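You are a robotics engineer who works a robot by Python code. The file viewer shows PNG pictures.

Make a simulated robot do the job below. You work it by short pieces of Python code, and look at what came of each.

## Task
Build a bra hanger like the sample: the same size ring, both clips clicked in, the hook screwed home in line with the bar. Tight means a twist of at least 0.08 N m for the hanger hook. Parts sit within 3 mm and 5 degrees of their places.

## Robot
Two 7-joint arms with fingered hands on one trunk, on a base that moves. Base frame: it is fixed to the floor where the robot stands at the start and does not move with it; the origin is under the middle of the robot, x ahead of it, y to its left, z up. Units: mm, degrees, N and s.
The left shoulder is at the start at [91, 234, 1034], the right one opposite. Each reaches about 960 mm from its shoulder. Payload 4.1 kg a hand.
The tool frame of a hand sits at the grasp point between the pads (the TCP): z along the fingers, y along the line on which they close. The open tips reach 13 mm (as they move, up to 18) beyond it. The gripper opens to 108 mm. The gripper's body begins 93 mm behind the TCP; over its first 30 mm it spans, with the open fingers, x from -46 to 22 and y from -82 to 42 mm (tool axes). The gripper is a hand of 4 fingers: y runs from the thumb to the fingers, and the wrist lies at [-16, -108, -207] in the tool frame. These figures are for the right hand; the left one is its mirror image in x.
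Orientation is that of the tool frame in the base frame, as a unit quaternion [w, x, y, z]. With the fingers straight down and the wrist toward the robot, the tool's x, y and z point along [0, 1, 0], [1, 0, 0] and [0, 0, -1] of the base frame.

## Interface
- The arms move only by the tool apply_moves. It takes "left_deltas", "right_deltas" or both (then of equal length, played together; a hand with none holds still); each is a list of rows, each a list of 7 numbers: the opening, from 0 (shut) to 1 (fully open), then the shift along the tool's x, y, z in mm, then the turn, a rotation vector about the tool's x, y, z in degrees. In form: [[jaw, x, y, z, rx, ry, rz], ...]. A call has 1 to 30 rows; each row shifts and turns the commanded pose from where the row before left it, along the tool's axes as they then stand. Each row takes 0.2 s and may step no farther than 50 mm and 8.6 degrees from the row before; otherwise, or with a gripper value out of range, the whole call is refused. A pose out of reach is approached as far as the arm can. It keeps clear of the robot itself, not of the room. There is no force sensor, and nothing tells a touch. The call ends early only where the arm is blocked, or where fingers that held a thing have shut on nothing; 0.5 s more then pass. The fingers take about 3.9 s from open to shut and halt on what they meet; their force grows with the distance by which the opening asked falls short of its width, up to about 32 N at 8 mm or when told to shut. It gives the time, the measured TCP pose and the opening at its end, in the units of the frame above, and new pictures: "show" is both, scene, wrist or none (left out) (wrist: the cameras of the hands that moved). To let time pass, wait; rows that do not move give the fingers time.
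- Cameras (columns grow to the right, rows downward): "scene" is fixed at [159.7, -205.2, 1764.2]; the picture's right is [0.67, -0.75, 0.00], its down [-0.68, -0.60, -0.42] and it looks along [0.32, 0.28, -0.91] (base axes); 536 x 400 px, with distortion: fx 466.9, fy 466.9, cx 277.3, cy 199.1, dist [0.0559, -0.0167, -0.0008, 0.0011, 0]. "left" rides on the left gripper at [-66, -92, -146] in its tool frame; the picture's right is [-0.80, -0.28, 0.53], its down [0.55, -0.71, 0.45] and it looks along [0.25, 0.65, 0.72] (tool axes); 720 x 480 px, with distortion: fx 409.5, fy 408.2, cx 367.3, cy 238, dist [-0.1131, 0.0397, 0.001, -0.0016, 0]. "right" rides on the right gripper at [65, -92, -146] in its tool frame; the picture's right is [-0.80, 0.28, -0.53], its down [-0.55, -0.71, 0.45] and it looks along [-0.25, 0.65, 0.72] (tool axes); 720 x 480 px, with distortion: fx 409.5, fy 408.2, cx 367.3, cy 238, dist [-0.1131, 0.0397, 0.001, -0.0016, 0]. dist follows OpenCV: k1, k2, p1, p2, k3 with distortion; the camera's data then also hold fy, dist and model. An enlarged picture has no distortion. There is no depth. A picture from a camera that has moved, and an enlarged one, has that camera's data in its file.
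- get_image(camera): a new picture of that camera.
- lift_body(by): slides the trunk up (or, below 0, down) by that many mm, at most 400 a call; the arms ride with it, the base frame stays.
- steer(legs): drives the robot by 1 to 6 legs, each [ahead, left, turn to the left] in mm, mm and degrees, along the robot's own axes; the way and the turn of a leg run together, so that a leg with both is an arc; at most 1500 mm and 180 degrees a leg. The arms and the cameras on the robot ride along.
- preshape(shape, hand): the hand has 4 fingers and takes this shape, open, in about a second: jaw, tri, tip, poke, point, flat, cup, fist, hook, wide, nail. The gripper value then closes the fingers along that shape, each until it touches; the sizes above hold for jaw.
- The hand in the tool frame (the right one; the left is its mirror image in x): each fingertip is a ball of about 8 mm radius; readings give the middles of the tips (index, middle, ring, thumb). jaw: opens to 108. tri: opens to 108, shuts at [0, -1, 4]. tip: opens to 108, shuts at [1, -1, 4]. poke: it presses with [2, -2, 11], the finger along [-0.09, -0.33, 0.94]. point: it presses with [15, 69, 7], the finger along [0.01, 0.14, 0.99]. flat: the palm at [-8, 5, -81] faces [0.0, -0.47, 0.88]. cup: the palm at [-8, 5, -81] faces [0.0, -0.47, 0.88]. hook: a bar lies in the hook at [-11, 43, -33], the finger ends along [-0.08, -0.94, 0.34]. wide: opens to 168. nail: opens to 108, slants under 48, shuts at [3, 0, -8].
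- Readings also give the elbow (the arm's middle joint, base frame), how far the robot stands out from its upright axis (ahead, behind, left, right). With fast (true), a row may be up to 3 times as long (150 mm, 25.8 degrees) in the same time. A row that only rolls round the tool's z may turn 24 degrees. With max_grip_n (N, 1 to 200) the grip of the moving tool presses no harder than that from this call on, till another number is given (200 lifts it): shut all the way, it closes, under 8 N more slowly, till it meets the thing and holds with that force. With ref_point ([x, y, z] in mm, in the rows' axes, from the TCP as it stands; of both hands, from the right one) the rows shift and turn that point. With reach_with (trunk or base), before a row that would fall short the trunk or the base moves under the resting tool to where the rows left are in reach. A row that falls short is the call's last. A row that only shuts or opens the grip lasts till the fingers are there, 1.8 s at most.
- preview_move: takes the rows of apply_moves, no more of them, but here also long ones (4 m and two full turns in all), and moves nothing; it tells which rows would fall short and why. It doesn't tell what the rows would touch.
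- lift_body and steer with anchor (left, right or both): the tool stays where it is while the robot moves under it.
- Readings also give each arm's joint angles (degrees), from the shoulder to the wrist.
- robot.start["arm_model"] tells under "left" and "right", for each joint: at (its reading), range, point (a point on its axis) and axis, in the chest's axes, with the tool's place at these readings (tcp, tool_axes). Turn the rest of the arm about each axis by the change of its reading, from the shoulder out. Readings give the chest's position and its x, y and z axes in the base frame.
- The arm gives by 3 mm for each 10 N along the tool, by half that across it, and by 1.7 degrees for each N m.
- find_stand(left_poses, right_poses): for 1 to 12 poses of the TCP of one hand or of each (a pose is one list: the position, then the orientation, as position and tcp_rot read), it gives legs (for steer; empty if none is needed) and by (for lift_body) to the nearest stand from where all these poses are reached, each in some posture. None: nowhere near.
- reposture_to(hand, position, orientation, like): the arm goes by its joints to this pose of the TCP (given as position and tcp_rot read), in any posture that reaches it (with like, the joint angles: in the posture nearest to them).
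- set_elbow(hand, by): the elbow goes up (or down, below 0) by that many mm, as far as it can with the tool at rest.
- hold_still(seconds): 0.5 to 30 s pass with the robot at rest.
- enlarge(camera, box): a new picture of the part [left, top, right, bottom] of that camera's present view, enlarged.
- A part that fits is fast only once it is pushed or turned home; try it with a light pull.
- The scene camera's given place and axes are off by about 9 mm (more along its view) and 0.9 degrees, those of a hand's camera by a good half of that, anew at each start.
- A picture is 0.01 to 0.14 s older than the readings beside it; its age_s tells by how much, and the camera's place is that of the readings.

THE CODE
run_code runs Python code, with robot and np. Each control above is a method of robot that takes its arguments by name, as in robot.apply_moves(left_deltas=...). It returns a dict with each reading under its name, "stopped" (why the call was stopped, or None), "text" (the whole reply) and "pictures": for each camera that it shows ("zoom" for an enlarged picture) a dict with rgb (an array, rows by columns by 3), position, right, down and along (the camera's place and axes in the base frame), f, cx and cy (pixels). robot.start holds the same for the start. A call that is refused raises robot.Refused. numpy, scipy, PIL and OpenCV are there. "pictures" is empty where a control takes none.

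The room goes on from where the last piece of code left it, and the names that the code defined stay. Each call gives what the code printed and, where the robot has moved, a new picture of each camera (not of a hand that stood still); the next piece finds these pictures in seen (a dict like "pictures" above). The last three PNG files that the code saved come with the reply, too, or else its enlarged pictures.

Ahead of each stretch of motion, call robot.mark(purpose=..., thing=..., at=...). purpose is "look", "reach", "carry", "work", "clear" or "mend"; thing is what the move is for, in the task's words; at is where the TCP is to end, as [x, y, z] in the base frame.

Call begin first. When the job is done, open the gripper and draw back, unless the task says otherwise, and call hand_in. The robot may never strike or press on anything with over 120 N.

Request:
begin()

```text
The code runs in /workdir/runs/start0.
time_s: 0.0
left_position: [651.2, 172.4, 1096.8]
left_tcp_rot: [-0.001, 0.707, 0.707, 0.0]
left_width: 107.4
left_shape: jaw
left_fingertips: [[-9.1, 61.3, 4.7], [10.3, 62.6, 3.9], [27.9, 62.0, 1.0], [6.6, -60.5, 1.5]]
left_joint angles: [81.4, 46.7, -30.4, 107.8, 64.4, -115.5, 60.6]
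left_elbow: [432.2, 406.5, 1062.4]
right_position: [572.5, -356.1, 1127.6]
right_tcp_rot: [-0.001, 0.707, 0.707, 0.0]
right_width: 107.8
right_shape: jaw
right_fingertips: [[9.3, 61.9, 4.2], [-10.3, 62.1, 3.9], [-27.8, 62.2, 1.0], [-6.7, -61.5, 2.3]]
right_joint angles: [72.5, 76.1, -20.2, 114.9, 84.2, -107.4, 50.3]
right_elbow: [297.8, -554.5, 1093.6]
trunk travel left (down, up): [-523.0, 417.0]
robot x, y, heading: [1.2, -3.6, -0.2]
stands out: [734.0, 289.0, 487.0, 636.0]
chest position: [3.4, -0.3, 1016.1]
chest axes: [[1.0, 0.0, -0.0042], [0.0, 1.0, 0.0008], [0.0042, -0.0008, 1.0]]
at 0 s; pictures: scene, right, left
```

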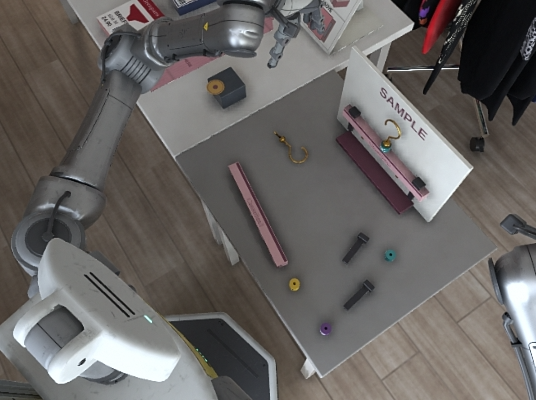

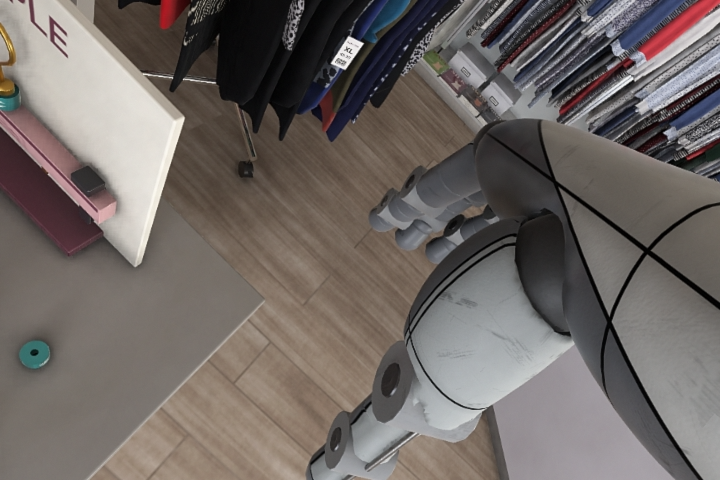

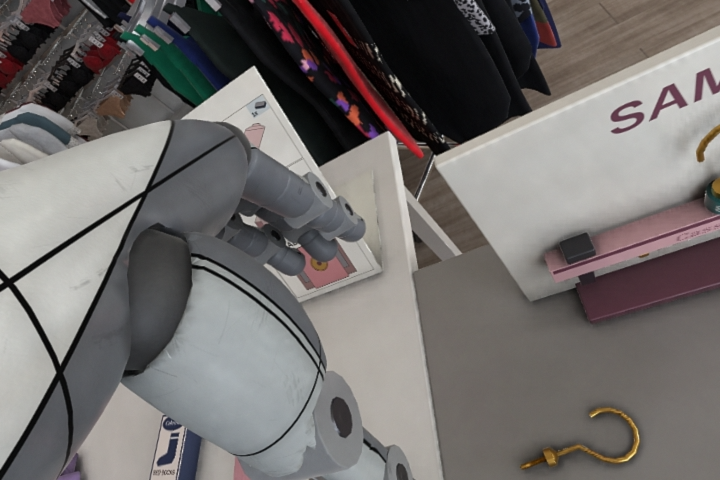

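```python
from PIL import Image
import cv2
print(robot.start.keys())
print(robot.start['arm_model'])
for k,v in robot.start['pictures'].items():
    print(k,{a:b for a,b in v.items() if a!='rgb'})
Z={}
def zoom(cam,box,name):
    r=robot.enlarge(camera=cam,box=box)
    p=r['pictures']['zoom']
    Z[name]=p
    Image.fromarray(p['rgb']).save(name+'.png')
    return p
p=zoom('scene',[325,85,445,225],'s_sample')
print({a:b for a,b in p.items() if a!='rgb'},p['rgb'].shape)
p=zoom('scene',[195,145,335,285],'s_bar')
p=zoom('scene',[280,220,410,350],'s_parts')
```

```text
dict_keys(['stopped', 'text', 'time_s', 'left_position', 'left_tcp_rot', 'left_width', 'left_shape', 'left_fingertips', 'left_joint angles', 'left_elbow', 'right_position', 'right_tcp_rot', 'right_width', 'right_shape', 'right_fingertips', 'right_joint angles', 'right_elbow', 'trunk travel left (down, up)', 'robot x, y, heading', 'stands out', 'chest position', 'chest axes', 'pictures', 'arm_model'])
{'left': {'at': [81.4, 46.67, -30.4, 107.84, 64.4, -115.55, 60.58], 'range': [[-66.0, 170.0], [-23.0, 147.0], [-147.0, 147.0], [2.0, 144.0], [-164.0, 164.0], [-115.0, 115.0], [-172.0, 172.0]], 'point': [[65.7, 166.5, 0.5], [87.2, 234.6, 18.2], [186.0, 293.0, 21.0], [428.4, 408.5, 48.0], [467.5, 334.4, 119.7], [533.0, 190.2, 291.6], [566.3, 190.2, 247.9]], 'axis': [[0.0012, -0.9556, -0.2948], [0.1455, -0.2915, 0.9455], [-0.8606, -0.5087, -0.0243], [0.3473, -0.5513, -0.7586], [-0.0909, 0.7853, -0.6124], [-0.6917, -0.4922, -0.5285], [-0.6072, 0.0001, 0.7945]], 'slides': [False, False, False, False, False, False, False], 'tcp': [642.6, 173.9, 85.4], 'tool_axes': [[-0.0008, 1.0, -0.0008], [1.0, 0.0008, 0.0068], [0.0068, -0.0008, -1.0]]}, 'right': {'at': [72.5, 76.14, -20.18, 114.87, 84.17, -107.42, 50.26], 'range': [[-66.0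, 170.0], [-23.0, 147.0], [-147.0, 147.0], [2.0, 144.0], [-164.0, 164.0], [-115.0, 115.0], [-172.0, 172.0]], 'point': [[65.7, -164.9, 0.7], [86.4, -233.9, 15.4], [142.9, -333.2, 27.8], [292.3, -551.9, 79.3], [345.7, -493.7, 156.1], [453.4, -370.4, 323.1], [486.8, -370.5, 279.4]], 'axis': [[-0.0012, -0.9551, 0.2963], [-0.2969, -0.2826, -0.9121], [0.4915, -0.8642, 0.1077], [-0.666, -0.2933, 0.6859], [0.3024, 0.7344, 0.6077], [0.6107, -0.6387, 0.468], [0.6077, -0.0009, -0.7941]], 'slides': [False, False, False, False, False, False, False], 'tcp': [563.2, -354.5, 116.9], 'tool_axes': [[-0.0001, 1.0, -0.0011], [1.0, 0.0001, 0.0074], [0.0074, -0.0011, -1.0]]}}
scene {'position': array([ 159.7, -205.2, 1764.2]), 'right': array([ 0.6653, -0.7465,  0.    ]), 'down': array([-0.6768, -0.6032, -0.4221]), 'along': array([ 0.3151,  0.2808, -0.9066]), 'f': 466.9, 'cx': 277.3, 'cy': 199.1, 'fy': 466.9, 'dist': array([ 0.0559, -0.0167, -0.0008,  0.0011,  0.    ]), 'model': 'radial', 'age_s': 0.09}
right {'position': array([ 480.3, -290.2, 1274.6]), 'right': array([ 0.2835, -0.7974,  0.5327]), 'down': array([-0.7068, -0.5492, -0.4459]), 'along': array([ 0.648 , -0.2501, -0.7194]), 'f': 409.5, 'cx': 367.3, 'cy': 238.0, 'fy': 408.2, 'dist': array([-0.1131,  0.0397,  0.001 , -0.0016,  0.    ]), 'model': 'radial', 'age_s': 0.017}
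left {'position': array([ 561.4,  105.6, 1241.3]), 'right': array([-0.2824, -0.7973, -0.5333]), 'down': array([-0.7071,  0.5488, -0.4459]), 'along': array([ 0.6483,  0.2512, -0.7188]), 'f': 409.5, 'cx': 367.3, 'cy': 238.0, 'fy': 408.2, 'dist': array([-0.1131,  0.0397,  0.001 , -0.0016,  0.    ]), 'model': 'radial', 'age_s': 0.026}
{'position': array([ 159.7, -205.2, 1764.2]), 'right': array([ 0.6653, -0.7465,  0.    ]), 'down': array([-0.6768, -0.6032, -0.4221]), 'along': array([ 0.3151,  0.2808, -0.9066]), 'f': 1324.0, 'cx': -35.3, 'cy': 322.1, 'age_s': 0.09} (396, 536, 3)
at 0 s; pictures: s_sample.png, s_bar.png, s_parts.png
```

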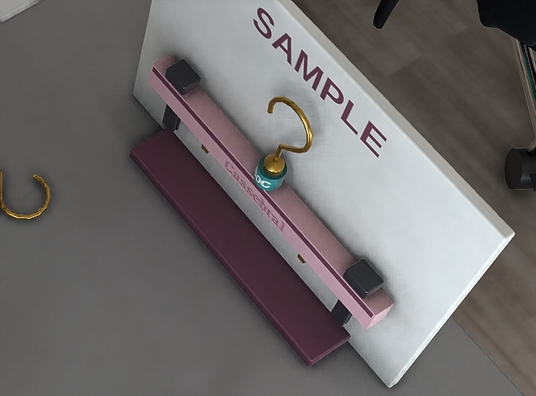

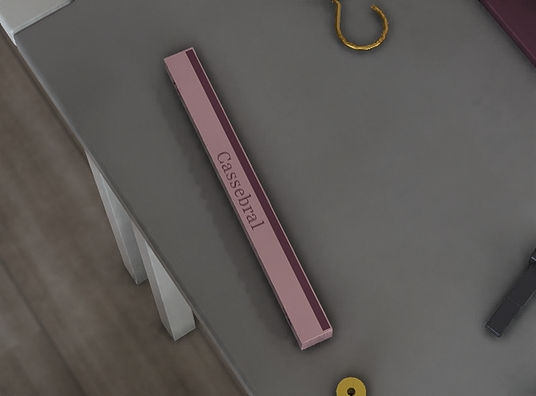

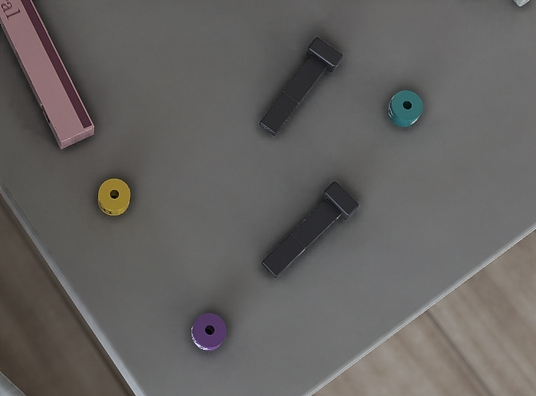

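```python
p=zoom('scene',[190,55,270,115],'s_nut')
p=zoom('scene',[280,0,380,70],'s_card')
p=zoom('left',[190,50,410,310],'l_card')
```

```text
at 0 s; pictures: s_nut.png, s_card.png, l_card.png
```

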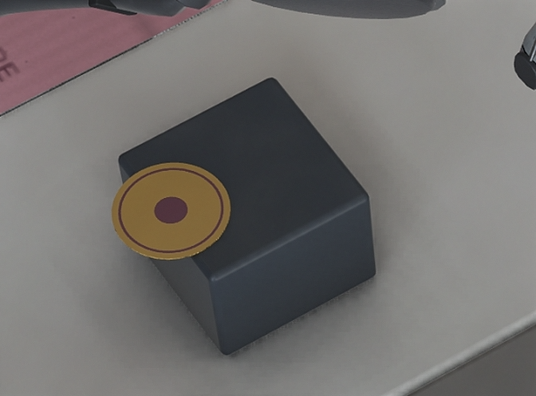

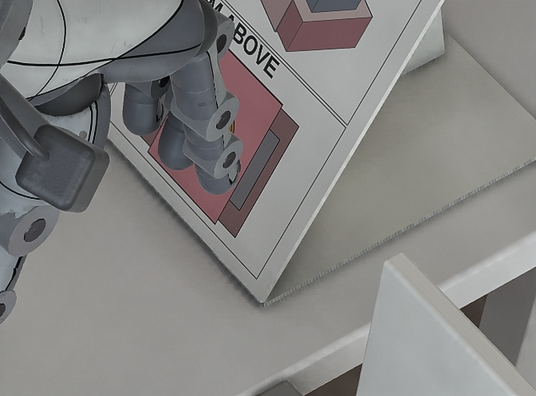

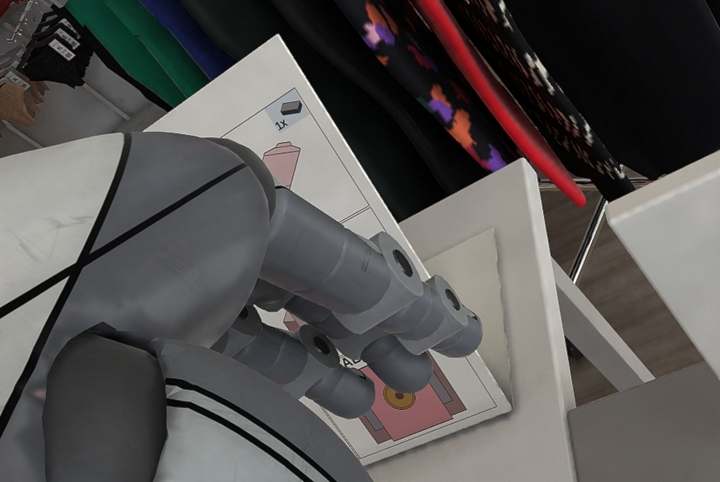

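```python
p=zoom('left',[500,380,660,480],'l_hook')
p=zoom('left',[520,110,720,330],'l_sample')
p=zoom('right',[0,20,200,270],'r_sample')
```

```text
at 0 s; pictures: l_hook.png, l_sample.png, r_sample.png
```

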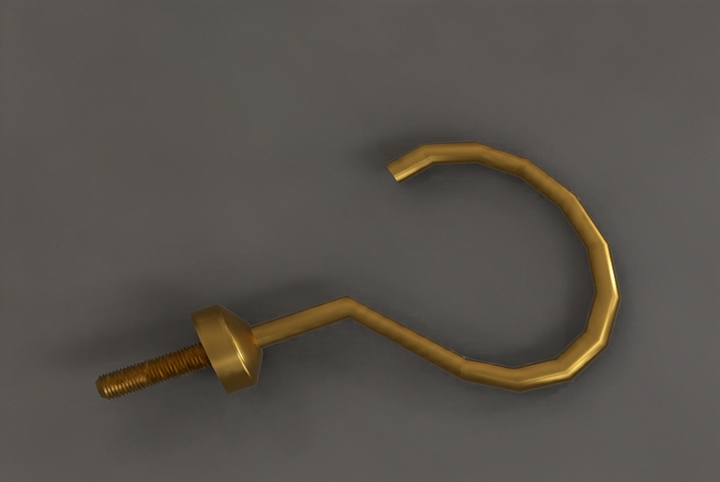

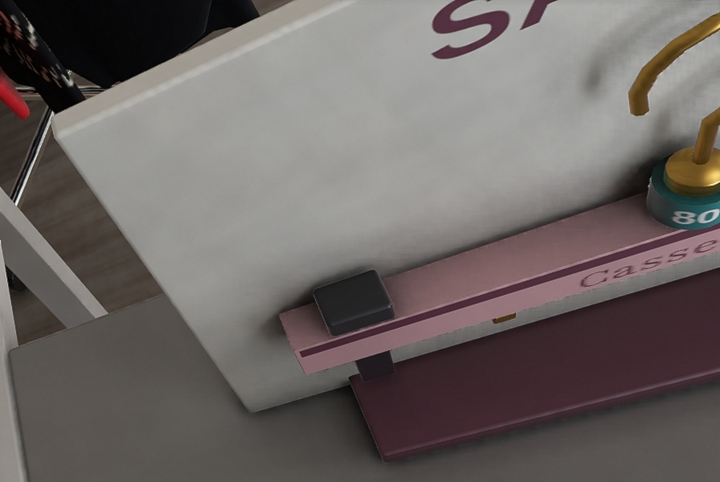

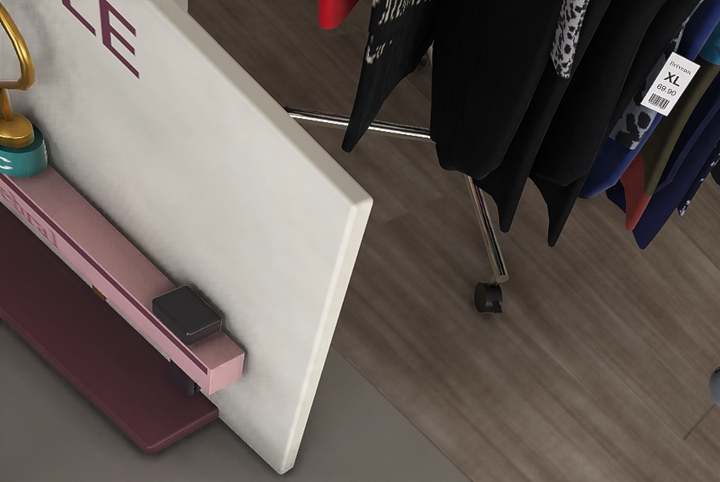

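```python
p=zoom('scene',[330,222,410,282],'s_clipA')
p=zoom('scene',[310,270,400,340],'s_clipB')
p=zoom('right',[0,320,110,395],'r_ring')
```

```text
at 0 s; pictures: s_clipA.png, s_clipB.png, r_ring.png
```

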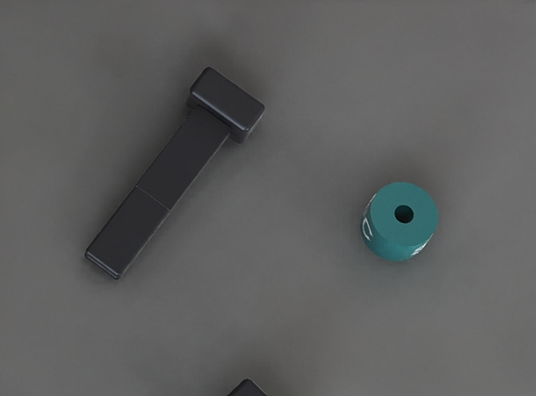

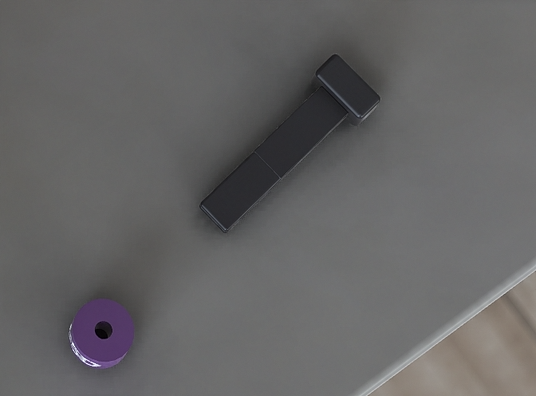

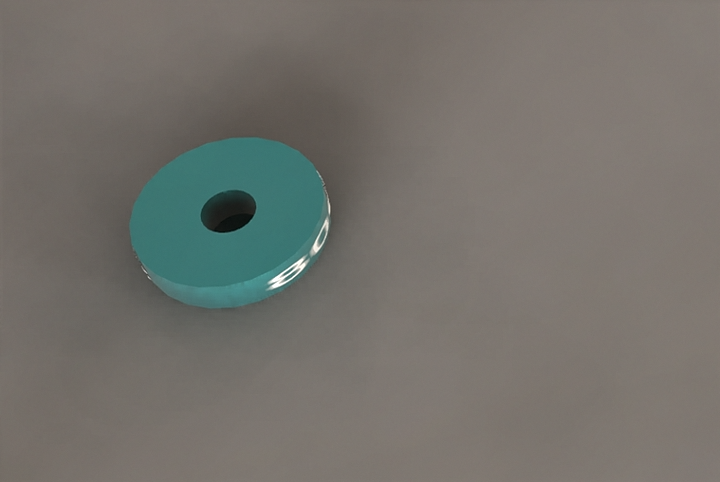

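```python
p=zoom('scene',[200,152,290,219],'s_barL')
p=zoom('scene',[240,230,330,297],'s_barR')
p=zoom('scene',[250,115,340,182],'s_hook')
```

```text
at 0 s; pictures: s_barL.png, s_barR.png, s_hook.png
```

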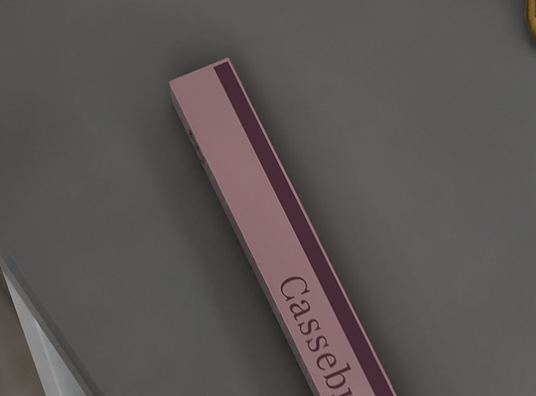

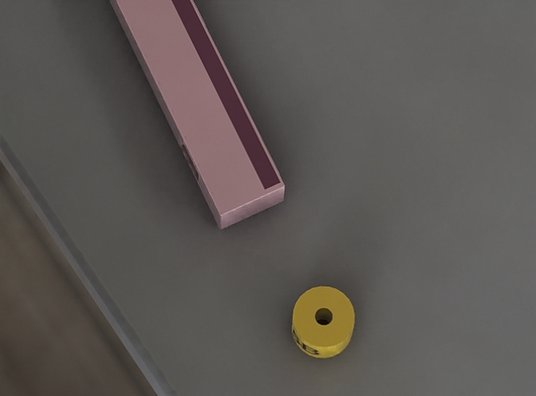

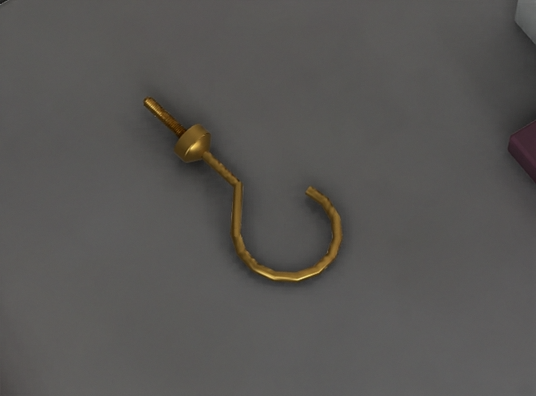

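```python
p=zoom('scene',[320,90,410,157],'s_sL')
p=zoom('scene',[345,110,435,177],'s_sM')
p=zoom('scene',[365,160,455,227],'s_sR')
```

```text
at 0 s; pictures: s_sL.png, s_sM.png, s_sR.png
```

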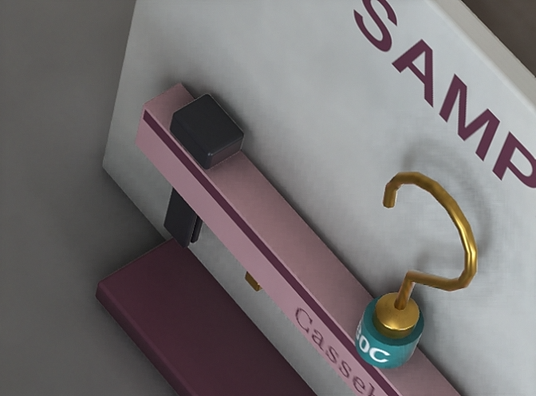

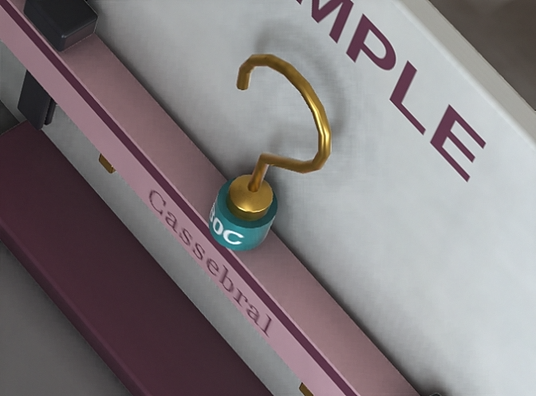

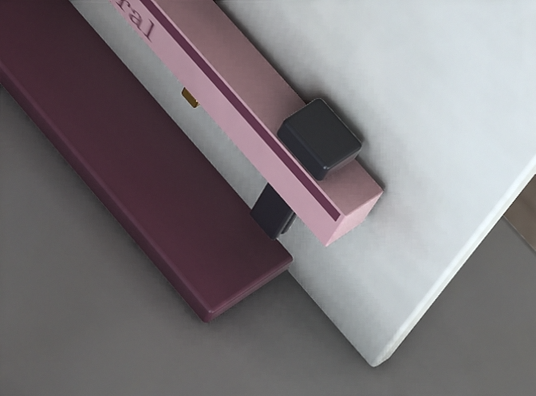

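```python
from scipy.spatial.transform import Rotation as Rot
np.set_printoptions(precision=2,suppress=True,linewidth=150)
def ray(p,uv):
    if isinstance(p,str): p=Z[p]
    u,v=uv
    fy=p.get('fy',p['f'])
    if 'dist' in p and p['dist'] is not None:
        K=np.array([[p['f'],0,p['cx']],[0,fy,p['cy']],[0,0,1.]])
        x,y=cv2.undistortPointsIter(np.array([[[u,v]]],float),K,np.array(p['dist']),None,None,(3,100,1e-9))[0,0]
    else:
        x=(u-p['cx'])/p['f'];y=(v-p['cy'])/fy
    d=x*np.array(p['right'])+y*np.array(p['down'])+np.array(p['along'])
    return np.array(p['position'],float),d/np.linalg.norm(d)
def tri(*obs):
    A=np.zeros((3,3));b=np.zeros(3);rs=[]
    for p,uv in obs:
        o,d=ray(p,uv);M=np.eye(3)-np.outer(d,d);A+=M;b+=M@o;rs.append((o,M))
    X=np.linalg.solve(A,b)
    return X,[round(float(np.linalg.norm(M@(X-o))),2) for o,M in rs]
def onz(p,uv,z):
    o,d=ray(p,uv);return o+d*(z-o[2])/d[2]
def proj(p,X):
    if isinstance(p,str): p=Z[p]
    X=np.atleast_2d(X)-np.array(p['position'])
    x=X@np.array(p['right']);y=X@np.array(p['down']);z=X@np.array(p['along'])
    x=x/z;y=y/z
    if 'dist' in p and p['dist'] is not None:
        k1,k2,p1,p2,k3=p['dist'];r2=x*x+y*y;s=1+k1*r2+k2*r2**2+k3*r2**3
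        x,y=x*s+2*p1*x*y+p2*(r2+2*x*x),y*s+p1*(r2+2*y*y)+2*p2*x*y
    return np.stack([p['f']*x+p['cx'],p.get('fy',p['f'])*y+p['cy']],1)
print('ring top',tri(('s_clipA',(404,214)),('r_ring',(228,211))))
print('hook tip',tri(('s_hook',(147,100)),('l_hook',(100,388))))
print('hook end',tri(('s_hook',(308,189)),('l_hook',(392,173))))
print('hook elb',tri(('s_hook',(238,185)),('l_hook',(348,308))))
print('smp L top front',tri(('s_sL',(143,106)),('l_sample',(294,351))))
print('smp L top back',tri(('s_sL',(180,83)),('l_sample',(279,314))))
print('smp L bot front',tri(('s_sL',(137,141)),('l_sample',(305,375))))
print('smp R top front',tri(('s_sR',(343,216)),('r_sample',(212,369))))
print('smp R top back',tri(('s_sR',(384,190)),('r_sample',(245,352))))
print('smp R bot front',tri(('s_sR',(326,247)),('r_sample',(210,395))))
print('board R bot',tri(('s_sR',(374,367)),('r_sample',(282,475))))
print('board L bot',tri(('s_sL',(103,167)),('l_sample',(250,412))))
print('hook smp end',tri(('s_sL',(389,206)),('l_sample',(640,113))))
```

```text
ring top (array([ 554.42, -182.58,  797.67]), [8.19, 8.19])
hook tip (array([599.36, 191.99, 855.33]), [2.52, 2.52])
hook end (array([611.96, 121.08, 852.5 ]), [1.83, 1.83])
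hook elb (array([595.17, 141.87, 852.9 ]), [2.03, 2.03])
smp L top front (array([697.91,  85.47, 943.86]), [0.18, 0.18])
smp L top back (array([713.59,  81.6 , 944.58]), [0.4, 0.4])
smp L bot front (array([698.56,  85.74, 920.92]), [0.43, 0.43])
smp R top front (array([ 691.49, -152.11,  842.36]), [2.61, 2.61])
smp R top back (array([ 712.08, -157.01,  840.11]), [2.3, 2.3])
smp R bot front (array([ 688.86, -153.91,  819.28]), [3.67, 3.67])
board R bot (array([ 706.59, -196.  ,  728.85]), [6.3, 6.3])
board L bot (array([724.75, 111.55, 852.06]), [0.38, 0.38])
hook smp end (array([683.52, -19.06, 998.09]), [0.98, 0.98])
at 0 s; pictures: none, as the robot has not moved
```

```python
T=850
def P(n,uv,h): return onz(n,uv,T+h)
print('bar top corners')
a=P('s_barL',(169,82),18);b=P('s_barL',(229,58),18);c=P('s_barR',(284,183),18);d=P('s_barR',(220,215),18)
print(a,b,c,d,np.linalg.norm(a-b),np.linalg.norm(b-c),np.linalg.norm(c-d))
for h in (0,2,4): print(' bottom corner',P('s_barR',(222,229),h))
print('holes',P('s_barR',(182,144),12),P('s_barR',(199,178),12),P('s_barL',(190,130),12),P('s_barL',(204,160),12))
print('teal',P('s_clipA',(404,214),16),P('s_clipA',(370,214),16),P('s_clipA',(438,214),16),P('r_ring',(228,211),16),P('r_ring',(131,235),16),P('r_ring',(327,195),16),P('r_ring',(201,215),16),P('r_ring',(256,207),16))
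print('yellow',P('s_barR',(324,316),16),'purple',P('s_clipB',(103,329),16))
print('clipA head',[P('s_clipA',uv,18) for uv in [(208,66),(266,107),(247,132),(190,91)]],'tip',P('s_clipA',(85,253),8),P('s_clipA',(119,276),8),'mid',P('s_clipA',(137,186),10),P('s_clipA',(171,210),10))
print('clipB head',[P('s_clipB',uv,18) for uv in [(335,53),(381,97),(361,119),(316,74)]],'tip',P('s_clipB',(200,204),8),P('s_clipB',(227,231),8))
for n,uvs in (('s_hook',[(147,100),(238,185),(308,189),(325,265)]),('l_hook',[(100,388),(348,308),(392,173),(600,245)])):
    print(n,[P(n,uv,4) for uv in uvs])
sc=robot.start['pictures']['scene']
print('table corners',[onz(sc,uv,T) for uv in [(175,157),(321,377),(497,251),(333,71)]])
print('board top',tri(('l_sample',(56,118)),(sc,(354,47))),onz(sc,(472,168),1040))
for n,uv in [('s_sL',(143,106)),('s_sL',(180,83)),('s_sR',(343,216)),('s_sR',(384,190))]: print(onz(n,uv,944))
```

```text
bar top corners
[459.67 205.83 868.  ] [481.85 196.27 868.  ] [383.47 -33.54 868.  ] [360.82 -24.86 868.  ] 24.14256533646473 249.98020781725742 24.26140934244331
 bottom corner [361.63 -25.04 850.  ]
 bottom corner [361.18 -25.43 852.  ]
 bottom corner [360.74 -25.82 854.  ]
holes [372.23   2.69 862.  ] [367.11  -9.7  862.  ] [452.32 188.62 862.  ] [446.76 176.08 862.  ]
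teal [ 531.42 -178.    866.  ] [ 524.53 -170.27  866.  ] [ 538.3  -185.73  866.  ] [ 539.75 -204.    866.  ] [ 532.73 -197.31  866.  ] [ 546.31 -211.86  866.  ] [ 538.04 -201.88  866.  ] [ 541.53 -206.24  866.  ]
yellow [358.38 -73.1  866.  ] purple [ 333.15 -172.12  866.  ]
clipA head [array([ 529.23, -104.36,  868.  ]), array([ 530.37, -125.94,  868.  ]), array([ 519.94, -126.51,  868.  ]), array([ 518.95, -105.23,  868.  ])] tip [ 459.76 -112.35  858.  ] [ 460.92 -124.61  858.  ] mid [ 486.57 -111.17  860.  ] [ 487.41 -123.72  860.  ]
clipB head [array([ 458.34, -173.02,  868.  ]), array([ 456.5 , -194.13,  868.  ]), array([ 445.82, -193.6 ,  868.  ]), array([ 448.08, -172.61,  868.  ])] tip [ 388.99 -170.14  858.  ] [ 387.91 -182.66  858.  ]
s_hook [array([598.92, 194.88, 854.  ]), array([593.43, 143.08, 854.  ]), array([609.94, 121.87, 854.  ]), array([588.76,  95.36, 854.  ])]
l_hook [array([600.72, 190.04, 854.  ]), array([596.3 , 140.15, 854.  ]), array([613.  , 119.67, 854.  ]), array([589.76,  95.93, 854.  ])]
table corners [array([402.3 , 319.09, 850.  ]), array([ 263.27, -219.4 ,  850.  ]), array([ 686.97, -332.01,  850.  ]), array([828.02, 206.99, 850.  ])]
board top (array([ 726.51,  107.52, 1082.24]), [1.4, 1.4]) [ 682.25 -194.9  1040.  ]
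[697.62  85.46 944.  ]
[714.44  81.74 944.  ]
[ 635.41 -157.18  944.  ]
[ 652.29 -161.88  944.  ]
at 0 s; pictures: none, as the robot has not moved
```

```python
p=zoom('right',[350,140,530,280],'r_fing')
print({a:b for a,b in p.items() if a!='rgb'})
p=zoom('scene',[240,0,340,75],'s_lhand')
p=zoom('scene',[446,200,536,267],'s_rcam')
r=robot.get_image(camera='left');print(r['text']);print({a:b for a,b in r['pictures']['left'].items() if a!='rgb'})
import inspect
print([m for m in dir(robot) if not m.startswith('_')])
```

```text
{'position': array([ 480.3, -290.2, 1274.6]), 'right': array([ 0.28, -0.8 ,  0.53]), 'down': array([-0.71, -0.55, -0.45]), 'along': array([ 0.65, -0.25, -0.72]), 'f': 1371.8, 'cx': 109.2, 'cy': 338.2, 'age_s': 0.017}
taken
{'position': array([ 561.4,  105.6, 1241.3]), 'right': array([-0.28, -0.8 , -0.53]), 'down': array([-0.71,  0.55, -0.45]), 'along': array([ 0.65,  0.25, -0.72]), 'f': 409.5, 'cx': 367.3, 'cy': 238.0, 'fy': 408.2, 'dist': array([-0.11,  0.04,  0.  , -0.  ,  0.  ]), 'model': 'radial', 'age_s': 0.026}
['Refused', 'start']
at 0 s; pictures: r_fing.png, s_lhand.png, s_rcam.png
```

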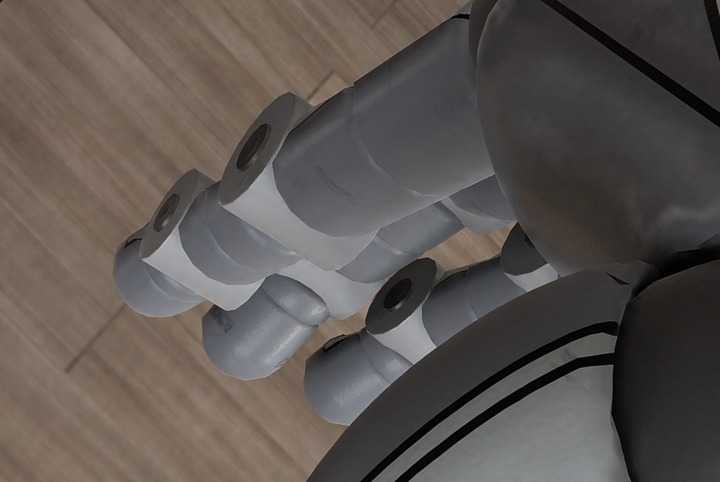

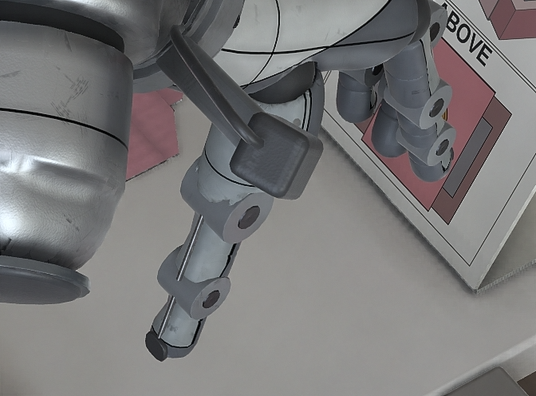

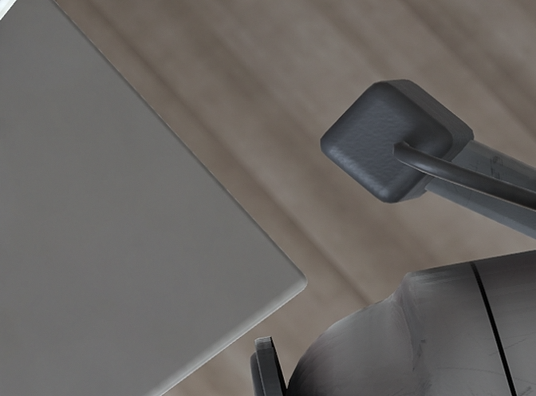

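```python
def qR(q): return Rot.from_quat([q[1],q[2],q[3],q[0]]).as_matrix()
def Rq(R):
    q=Rot.from_matrix(R).as_quat();return [float(q[3]),float(q[0]),float(q[1]),float(q[2])]
def pose(r,h): return np.array(r[h+'_position'],float),qR(r[h+'_tcp_rot'])
def tips(r,h):
    p,R=pose(r,h);return p+np.array(r[h+'_fingertips'])@R.T
def overlay(n,balls=(),pts=(),lines=(),name=None,cam=None,scale=1):
    p=Z[n] if isinstance(n,str) else n
    c=cam or p
    im=np.ascontiguousarray(p['rgb']).copy()
    if scale!=1: im=cv2.resize(im,None,fx=scale,fy=scale,interpolation=cv2.INTER_CUBIC)
    def px(X):
        uv=(proj(c,X)[0]+.5)*scale-.5;return (int(round(uv[0]*16)),int(round(uv[1]*16)))
    for X,rad in balls:
        z=(X-c['position'])@c['along']
        cv2.circle(im,px(X),int(16*scale*c['f']*rad/z),(0,255,0),1,cv2.LINE_AA,4)
    for X in pts: cv2.circle(im,px(X),24,(255,0,0),-1,cv2.LINE_AA,4)
    for A,B in lines: cv2.line(im,px(A),px(B),(255,255,0),1,cv2.LINE_AA,4)
    Image.fromarray(im).save((name or ('ov_'+n))+'.png')
S0=robot.start
overlay('s_lhand',balls=[(t,8) for t in tips(S0,'left')],pts=[S0['pictures']['left']['position']],scale=2)
overlay('r_fing',balls=[(t,8) for t in tips(S0,'right')])
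overlay('l_card',balls=[(t,8) for t in tips(S0,'left')])
```

```text
at 0 s; pictures: ov_s_lhand.png, ov_r_fing.png, ov_l_card.png
```

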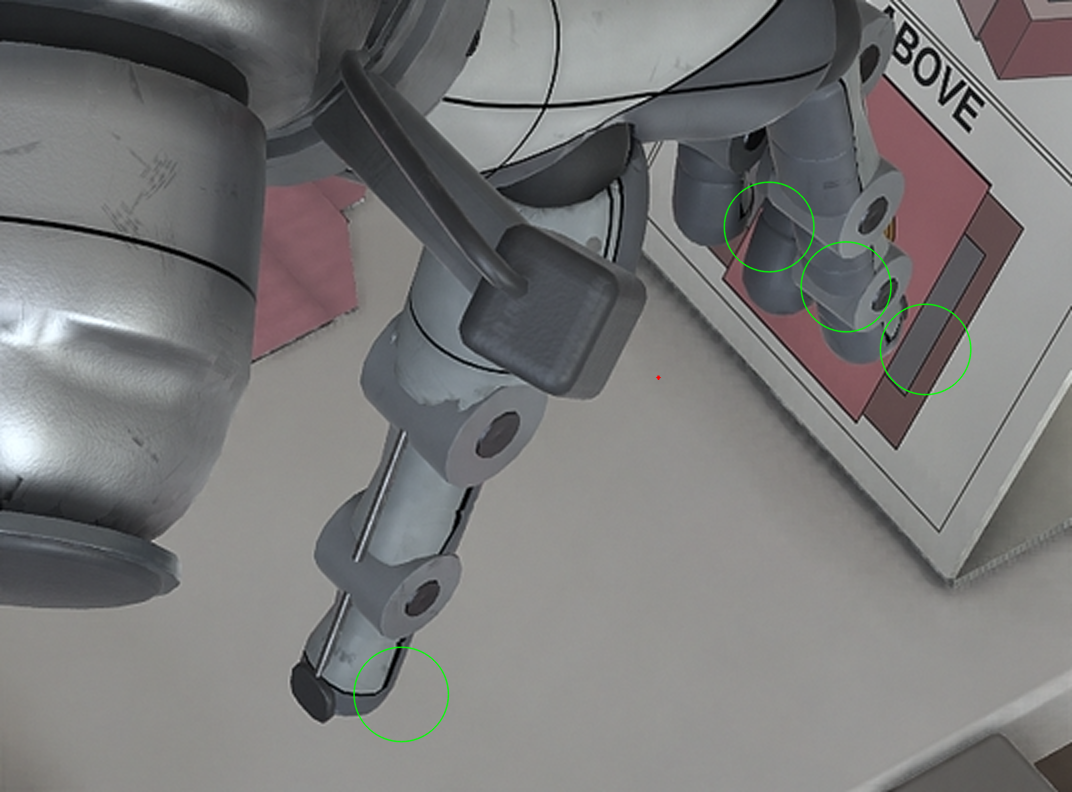

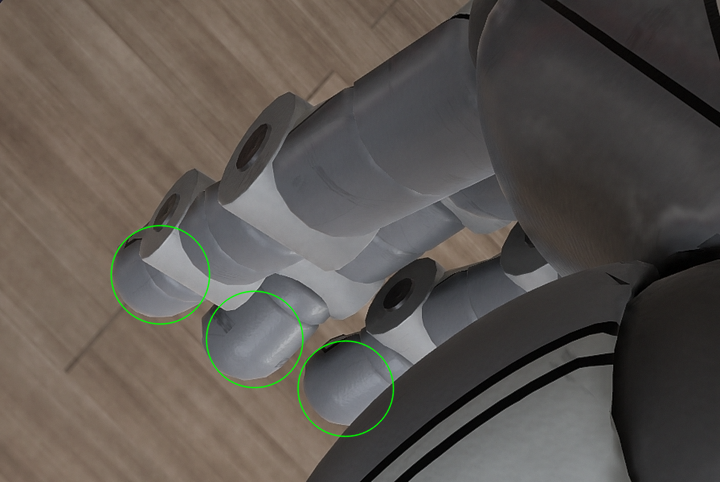

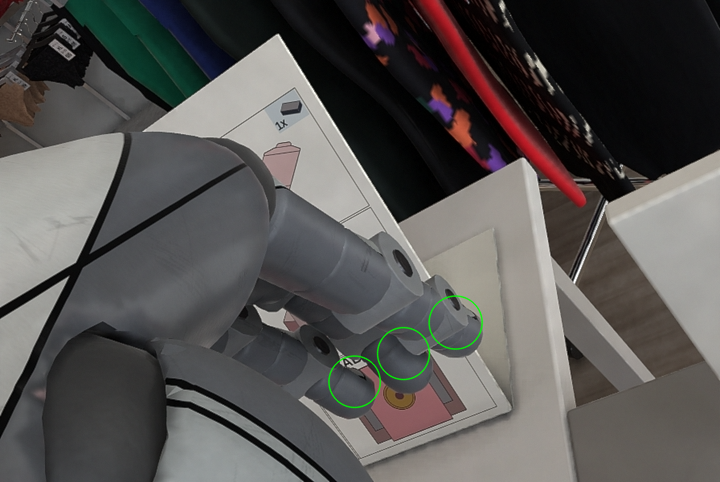

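```python
from scipy.optimize import least_squares
from scipy.sparse import lil_matrix
CAL={c:np.zeros(6) for c in 'slr'}
Z['s_0']=S0['pictures']['scene'];Z['l_0']=S0['pictures']['left'];Z['r_0']=S0['pictures']['right']
def orth(p):
    M=np.stack([p['right'],p['down'],p['along']],1);U,_,V=np.linalg.svd(M);return U@V
def corr(n,cal=None):
    p=Z[n];e=(cal or CAL)[n[0]]
    if '_R' not in p: p['_R']=orth(p)
    R=p['_R'];R2=R@Rot.from_rotvec(np.radians(e[:3])).as_matrix()
    q=dict(p);q['position']=np.array(p['position'])+R@e[3:];q['right'],q['down'],q['along']=R2.T
    return q
OBS={
'ring':[('s_clipA',(404,214)),('r_ring',(228,211))],
'htip':[('s_hook',(147,100)),('l_hook',(100,388))],
'hend':[('s_hook',(308,189)),('l_hook',(392,173))],
'helb':[('s_hook',(238,185)),('l_hook',(348,308))],
'sLtf':[('s_sL',(143,106)),('l_sample',(294,351))],
'sLtb':[('s_sL',(180,83)),('l_sample',(279,314))],
'sLbf':[('s_sL',(137,141)),('l_sample',(305,375))],
'sRtf':[('s_sR',(343,216)),('r_sample',(212,369))],
'sRtb':[('s_sR',(384,190)),('r_sample',(245,352))],
'sRbf':[('s_sR',(326,247)),('r_sample',(210,395))],
'bR':[('s_sR',(374,367)),('r_sample',(282,475))],
'bL':[('s_sL',(103,167)),('l_sample',(250,412))],
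'shend':[('s_sL',(389,206)),('l_sample',(640,113))],
'tabc':[('s_rcam',(306,283)),('r_0',(265,300))],
'card':[('s_card',(266,303)),('l_card',(511,409))],
}
KN=[]
for t,uv in zip(tips(S0,'left'),[(431,162),(391,137),(356,103),(176,337)]): KN.append(('s_lhand',uv,t))
for t,uv in zip(tips(S0,'left'),[(457,332),(406,368),(349,393)]): KN.append(('l_card',uv,t))
for t,uv in zip(tips(S0,'right'),[(158,272),(246,335),(349,380)]): KN.append(('r_fing',uv,t))
def perr(c,X,uv):
    z=(X-c['position'])@c['along'];return (proj(c,X)[0]-uv)*z/c['f']
def BA(extra):
    names=list(OBS)
    x0=np.concatenate([CAL[c] for c in 'slr']+[tri(*[(corr(n),uv) for n,uv in OBS[k]])[0] for k in names])
    def un(x): return {c:x[6*i:6*i+6] for i,c in enumerate('slr')},{k:x[18+3*i:21+3*i] for i,k in enumerate(names)}
    def f(x):
        cal,pt=un(x);cs={};res=[]
        def C(n):
            if n not in cs: cs[n]=corr(n,cal)
            return cs[n]
        for k in names:
            for n,uv in OBS[k]: res+=list(perr(C(n),pt[k],uv)/0.5)
        for n,uv,X in KN: res+=list(perr(C(n),X,uv)/1.8)
        res+=list(cal['s']/[.6,.6,.6,6,6,10])+list(cal['l']/[.35,.35,.35,3,3,4])+list(cal['r']/[.35,.35,.35,3,3,4])
        res+=extra(pt)
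        return np.array(res)
    s=least_squares(f,x0,loss='soft_l1',f_scale=2)
    cal,pt=un(s.x);sd=un(np.sqrt(np.diag(np.linalg.inv(s.jac.T@s.jac))))
    return cal,pt,sd,s
def extra(p):
    return [(p['sLtf'][2]-p['sRtf'][2])/.3,(p['sLtb'][2]-p['sRtb'][2])/.3,(p['sLtb'][2]-p['sLtf'][2])/.3,(p['sLbf'][2]-p['sRbf'][2])/.3,(p['bL'][2]-p['bR'][2])/.5,(p['tabc'][2]-p['bR'][2]+1)/1,(p['ring'][2]-p['bR'][2]-14)/2,(p['hend'][2]-p['bL'][2]-1)/1]
cal,PT,sd,s=BA(extra);CAL.update(cal)
print(cal,sd[0],s.cost)
for k in PT: print(k,PT[k],sd[1][k],[perr(corr(n),PT[k],uv) for n,uv in OBS[k]])
print(np.linalg.norm(PT['sLtf']-PT['sRtf']))
```

```text
{'s': array([ -0.24,   0.29,   0.19,   3.22,   5.86, -18.15]), 'l': array([ 0.46,  0.11, -0.15, -1.1 , -2.63,  5.23]), 'r': array([ 0.06, -0.18,  0.15,  0.39,  0.63, -3.59])} {'s': array([0.24, 0.24, 0.19, 4.04, 4.33, 4.09]), 'l': array([0.27, 0.28, 0.23, 1.46, 1.36, 3.73]), 'r': array([0.28, 0.28, 0.23, 1.5 , 1.37, 3.04])} 13.683069504091309
ring [ 542.3  -194.34  832.51] [2.61 1.71 5.64] [array([-0.18, -0.03]), array([0.15, 0.04])]
htip [611.71 194.18 825.38] [2.86 2.44 5.82] [array([-0.02, -0.  ]), array([ 0.01, -0.02])]
hend [625.57 119.56 819.49] [2.86 1.87 5.56] [array([0.16, 0.54]), array([-0.43,  0.05])]
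helb [607.07 141.17 822.85] [2.79 2.02 5.65] [array([0.01, 0.  ]), array([-0.01,  0.01])]
sLtf [718.73  82.03 913.5 ] [3.25 1.53 4.56] [array([ 0.23, -0.17]), array([0.07, 0.28])]
sLtb [736.    77.9  913.54] [3.37 1.52 4.56] [array([0.09, 0.12]), array([-0.11,  0.06])]
sLbf [719.15  82.17 889.56] [3.35 1.57 4.89] [array([-0.46,  0.2 ]), array([-0.03, -0.54])]
sRtf [ 652.89 -172.94  913.46] [3.09 1.52 4.57] [array([ 0.42, -0.09]), array([-0.34,  0.07])]
sRtb [ 669.9  -177.62  913.56] [3.21 1.52 4.56] [array([-0.28,  0.16]), array([ 0.23, -0.15])]
sRbf [ 652.19 -173.78  889.57] [3.16 1.54 4.89] [array([-0.05,  0.05]), array([ 0.04, -0.05])]
bR [ 663.61 -211.97  817.62] [3.42 1.78 5.58] [array([0.2 , 0.07]), array([-0.18, -0.08])]
bL [746.82 109.38 817.62] [3.69 1.85 5.57] [array([-0.03, -0.91]), array([0.61, 0.15])]
shend [698.7  -29.38 978.8 ] [3.11 1.21 4.13] [array([-0.16,  0.15]), array([-0.08, -0.21])]
tabc [ 711.36 -354.66  816.61] [4.03 2.7  5.67] [array([-0.01, -0.1 ]), array([0.03, 0.09])]
card [902.18 255.3  799.09] [10.67  5.99 13.69] [array([-0.04,  0.06]), array([-0.04, -0.06])]
263.3321482550462
at 0 s; pictures: none, as the robot has not moved
```

```python
T=818
def P(n,uv,h): return onz(corr(n),uv,T+h)
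a=P('s_barL',(169,82),18);b=P('s_barL',(229,58),18);c=P('s_barR',(284,183),18);d=P('s_barR',(220,215),18)
print(a,b,c,d,np.linalg.norm(a-b),np.linalg.norm(b-c),np.linalg.norm(c-d))
print('bottom',P('s_barR',(222,229),0))
print('holes',P('s_barR',(182,144),12),P('s_barR',(199,178),12),P('s_barL',(190,130),12),P('s_barL',(204,160),12))
print('teal',P('s_clipA',(404,214),14),P('s_clipA',(370,214),14),P('s_clipA',(438,214),14))
print('yellow',P('s_barR',(324,316),14),'purple',P('s_clipB',(103,329),14))
print('clipA head',[P('s_clipA',uv,18) for uv in [(208,66),(266,107),(247,132),(190,91)]],'tip',P('s_clipA',(85,253),8),P('s_clipA',(119,276),8),'mid',P('s_clipA',(137,186),10),P('s_clipA',(171,210),10))
print('clipB head',[P('s_clipB',uv,18) for uv in [(335,53),(381,97),(361,119),(316,74)]],'tip',P('s_clipB',(200,204),8),P('s_clipB',(227,231),8))
print('table corners',[P('s_0',uv,0) for uv in [(175,157),(321,377),(497,251),(333,71)]])
print('plinth',P('s_sL',(96,285),8),P('s_sR',(209,311),8),'board top',tri((corr('l_sample'),(56,118)),(corr('s_0'),(354,47))))
AM=S0['arm_model']
def fk(h,q):
    m=AM[h];R=np.eye(3);t=np.zeros(3);pts=[];axs=[]
    for i in range(7):
        p=np.array(m['point'][i]);ax=np.array(m['axis'][i]);ax/=np.linalg.norm(ax)
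        pts.append(R@p+t);axs.append(R@ax)
        Ri=cv2.Rodrigues(ax*np.radians(q[i]-m['at'][i]))[0]
        t=t+R@(p-Ri@p);R=R@Ri
    return R@np.array(m['tcp'])+t,R@np.array(m['tool_axes']).T,np.array(pts),np.array(axs)
for h in ('left','right'):
    p,R,pts,_=fk(h,S0[h+'_joint angles']);C=np.array(S0['chest axes']).T
    print(C@p+S0['chest position'],C@pts[3]+S0['chest position'],C@pts[5]+S0['chest position'])
print(robot.preview_move(left_deltas=[[1,-280,-100,200,0,0,90]])['text'])
```

```text
[467.81 208.27 836.  ] [491.01 198.14 836.  ] [386.99 -42.04 836.  ] [363.24 -32.81 836.  ] 25.318414086128655 261.73676173575524 25.479402348095554
bottom [363.87 -33.27 818.  ]
holes [375.25  -4.08 830.  ] [369.83 -17.03 830.  ] [459.93 190.15 830.  ] [454.07 177.06 830.  ]
teal [ 542.6  -194.48  832.  ] [ 535.38 -186.31  832.  ] [ 549.82 -202.65  832.  ]
yellow [360.9  -83.16 832.  ] purple [ 333.93 -187.21  832.  ]
clipA head [array([ 539.75, -117.17,  836.  ]), array([ 540.88, -139.84,  836.  ]), array([ 529.93, -140.37,  836.  ]), array([ 528.95, -118.03,  836.  ])] tip [ 466.6  -125.28  826.  ] [ 467.78 -138.15  826.  ] mid [ 494.79 -124.17  828.  ] [ 495.62 -137.34  828.  ]
clipB head [array([ 465.08, -188.89,  836.  ]), array([ 463.07, -211.05,  836.  ]), array([ 451.85, -210.44,  836.  ]), array([ 454.31, -188.4 ,  836.  ])] tip [ 392.1  -185.55  826.  ] [ 390.92 -198.69  826.  ]
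table corners [array([407.85, 326.43, 818.  ]), array([ 259.78, -236.66,  818.  ]), array([ 704.28, -357.23,  818.  ]), array([853.05, 206.83, 818.  ])]
plinth [694.23  72.58 826.  ] [ 637.04 -152.81  826.  ] board top (array([ 749.95,  106.15, 1061.54]), [1.14, 1.14])
[ 646.6   173.74 1099.05] [ 431.91  408.33 1062.69] [ 537.81  189.98 1305.69]
[ 567.13 -354.34 1130.05] [ 296.25 -552.14 1093.62] [ 458.31 -370.6  1336.75]
every row is in reach
left fingertips at the last pose, as now bent (base frame): [[542.0, -168.0, 893.0], [561.0, -169.0, 893.0], [579.0, -169.0, 897.0], [558.0, -46.0, 895.0]]
at 0 s; pictures: scene
```

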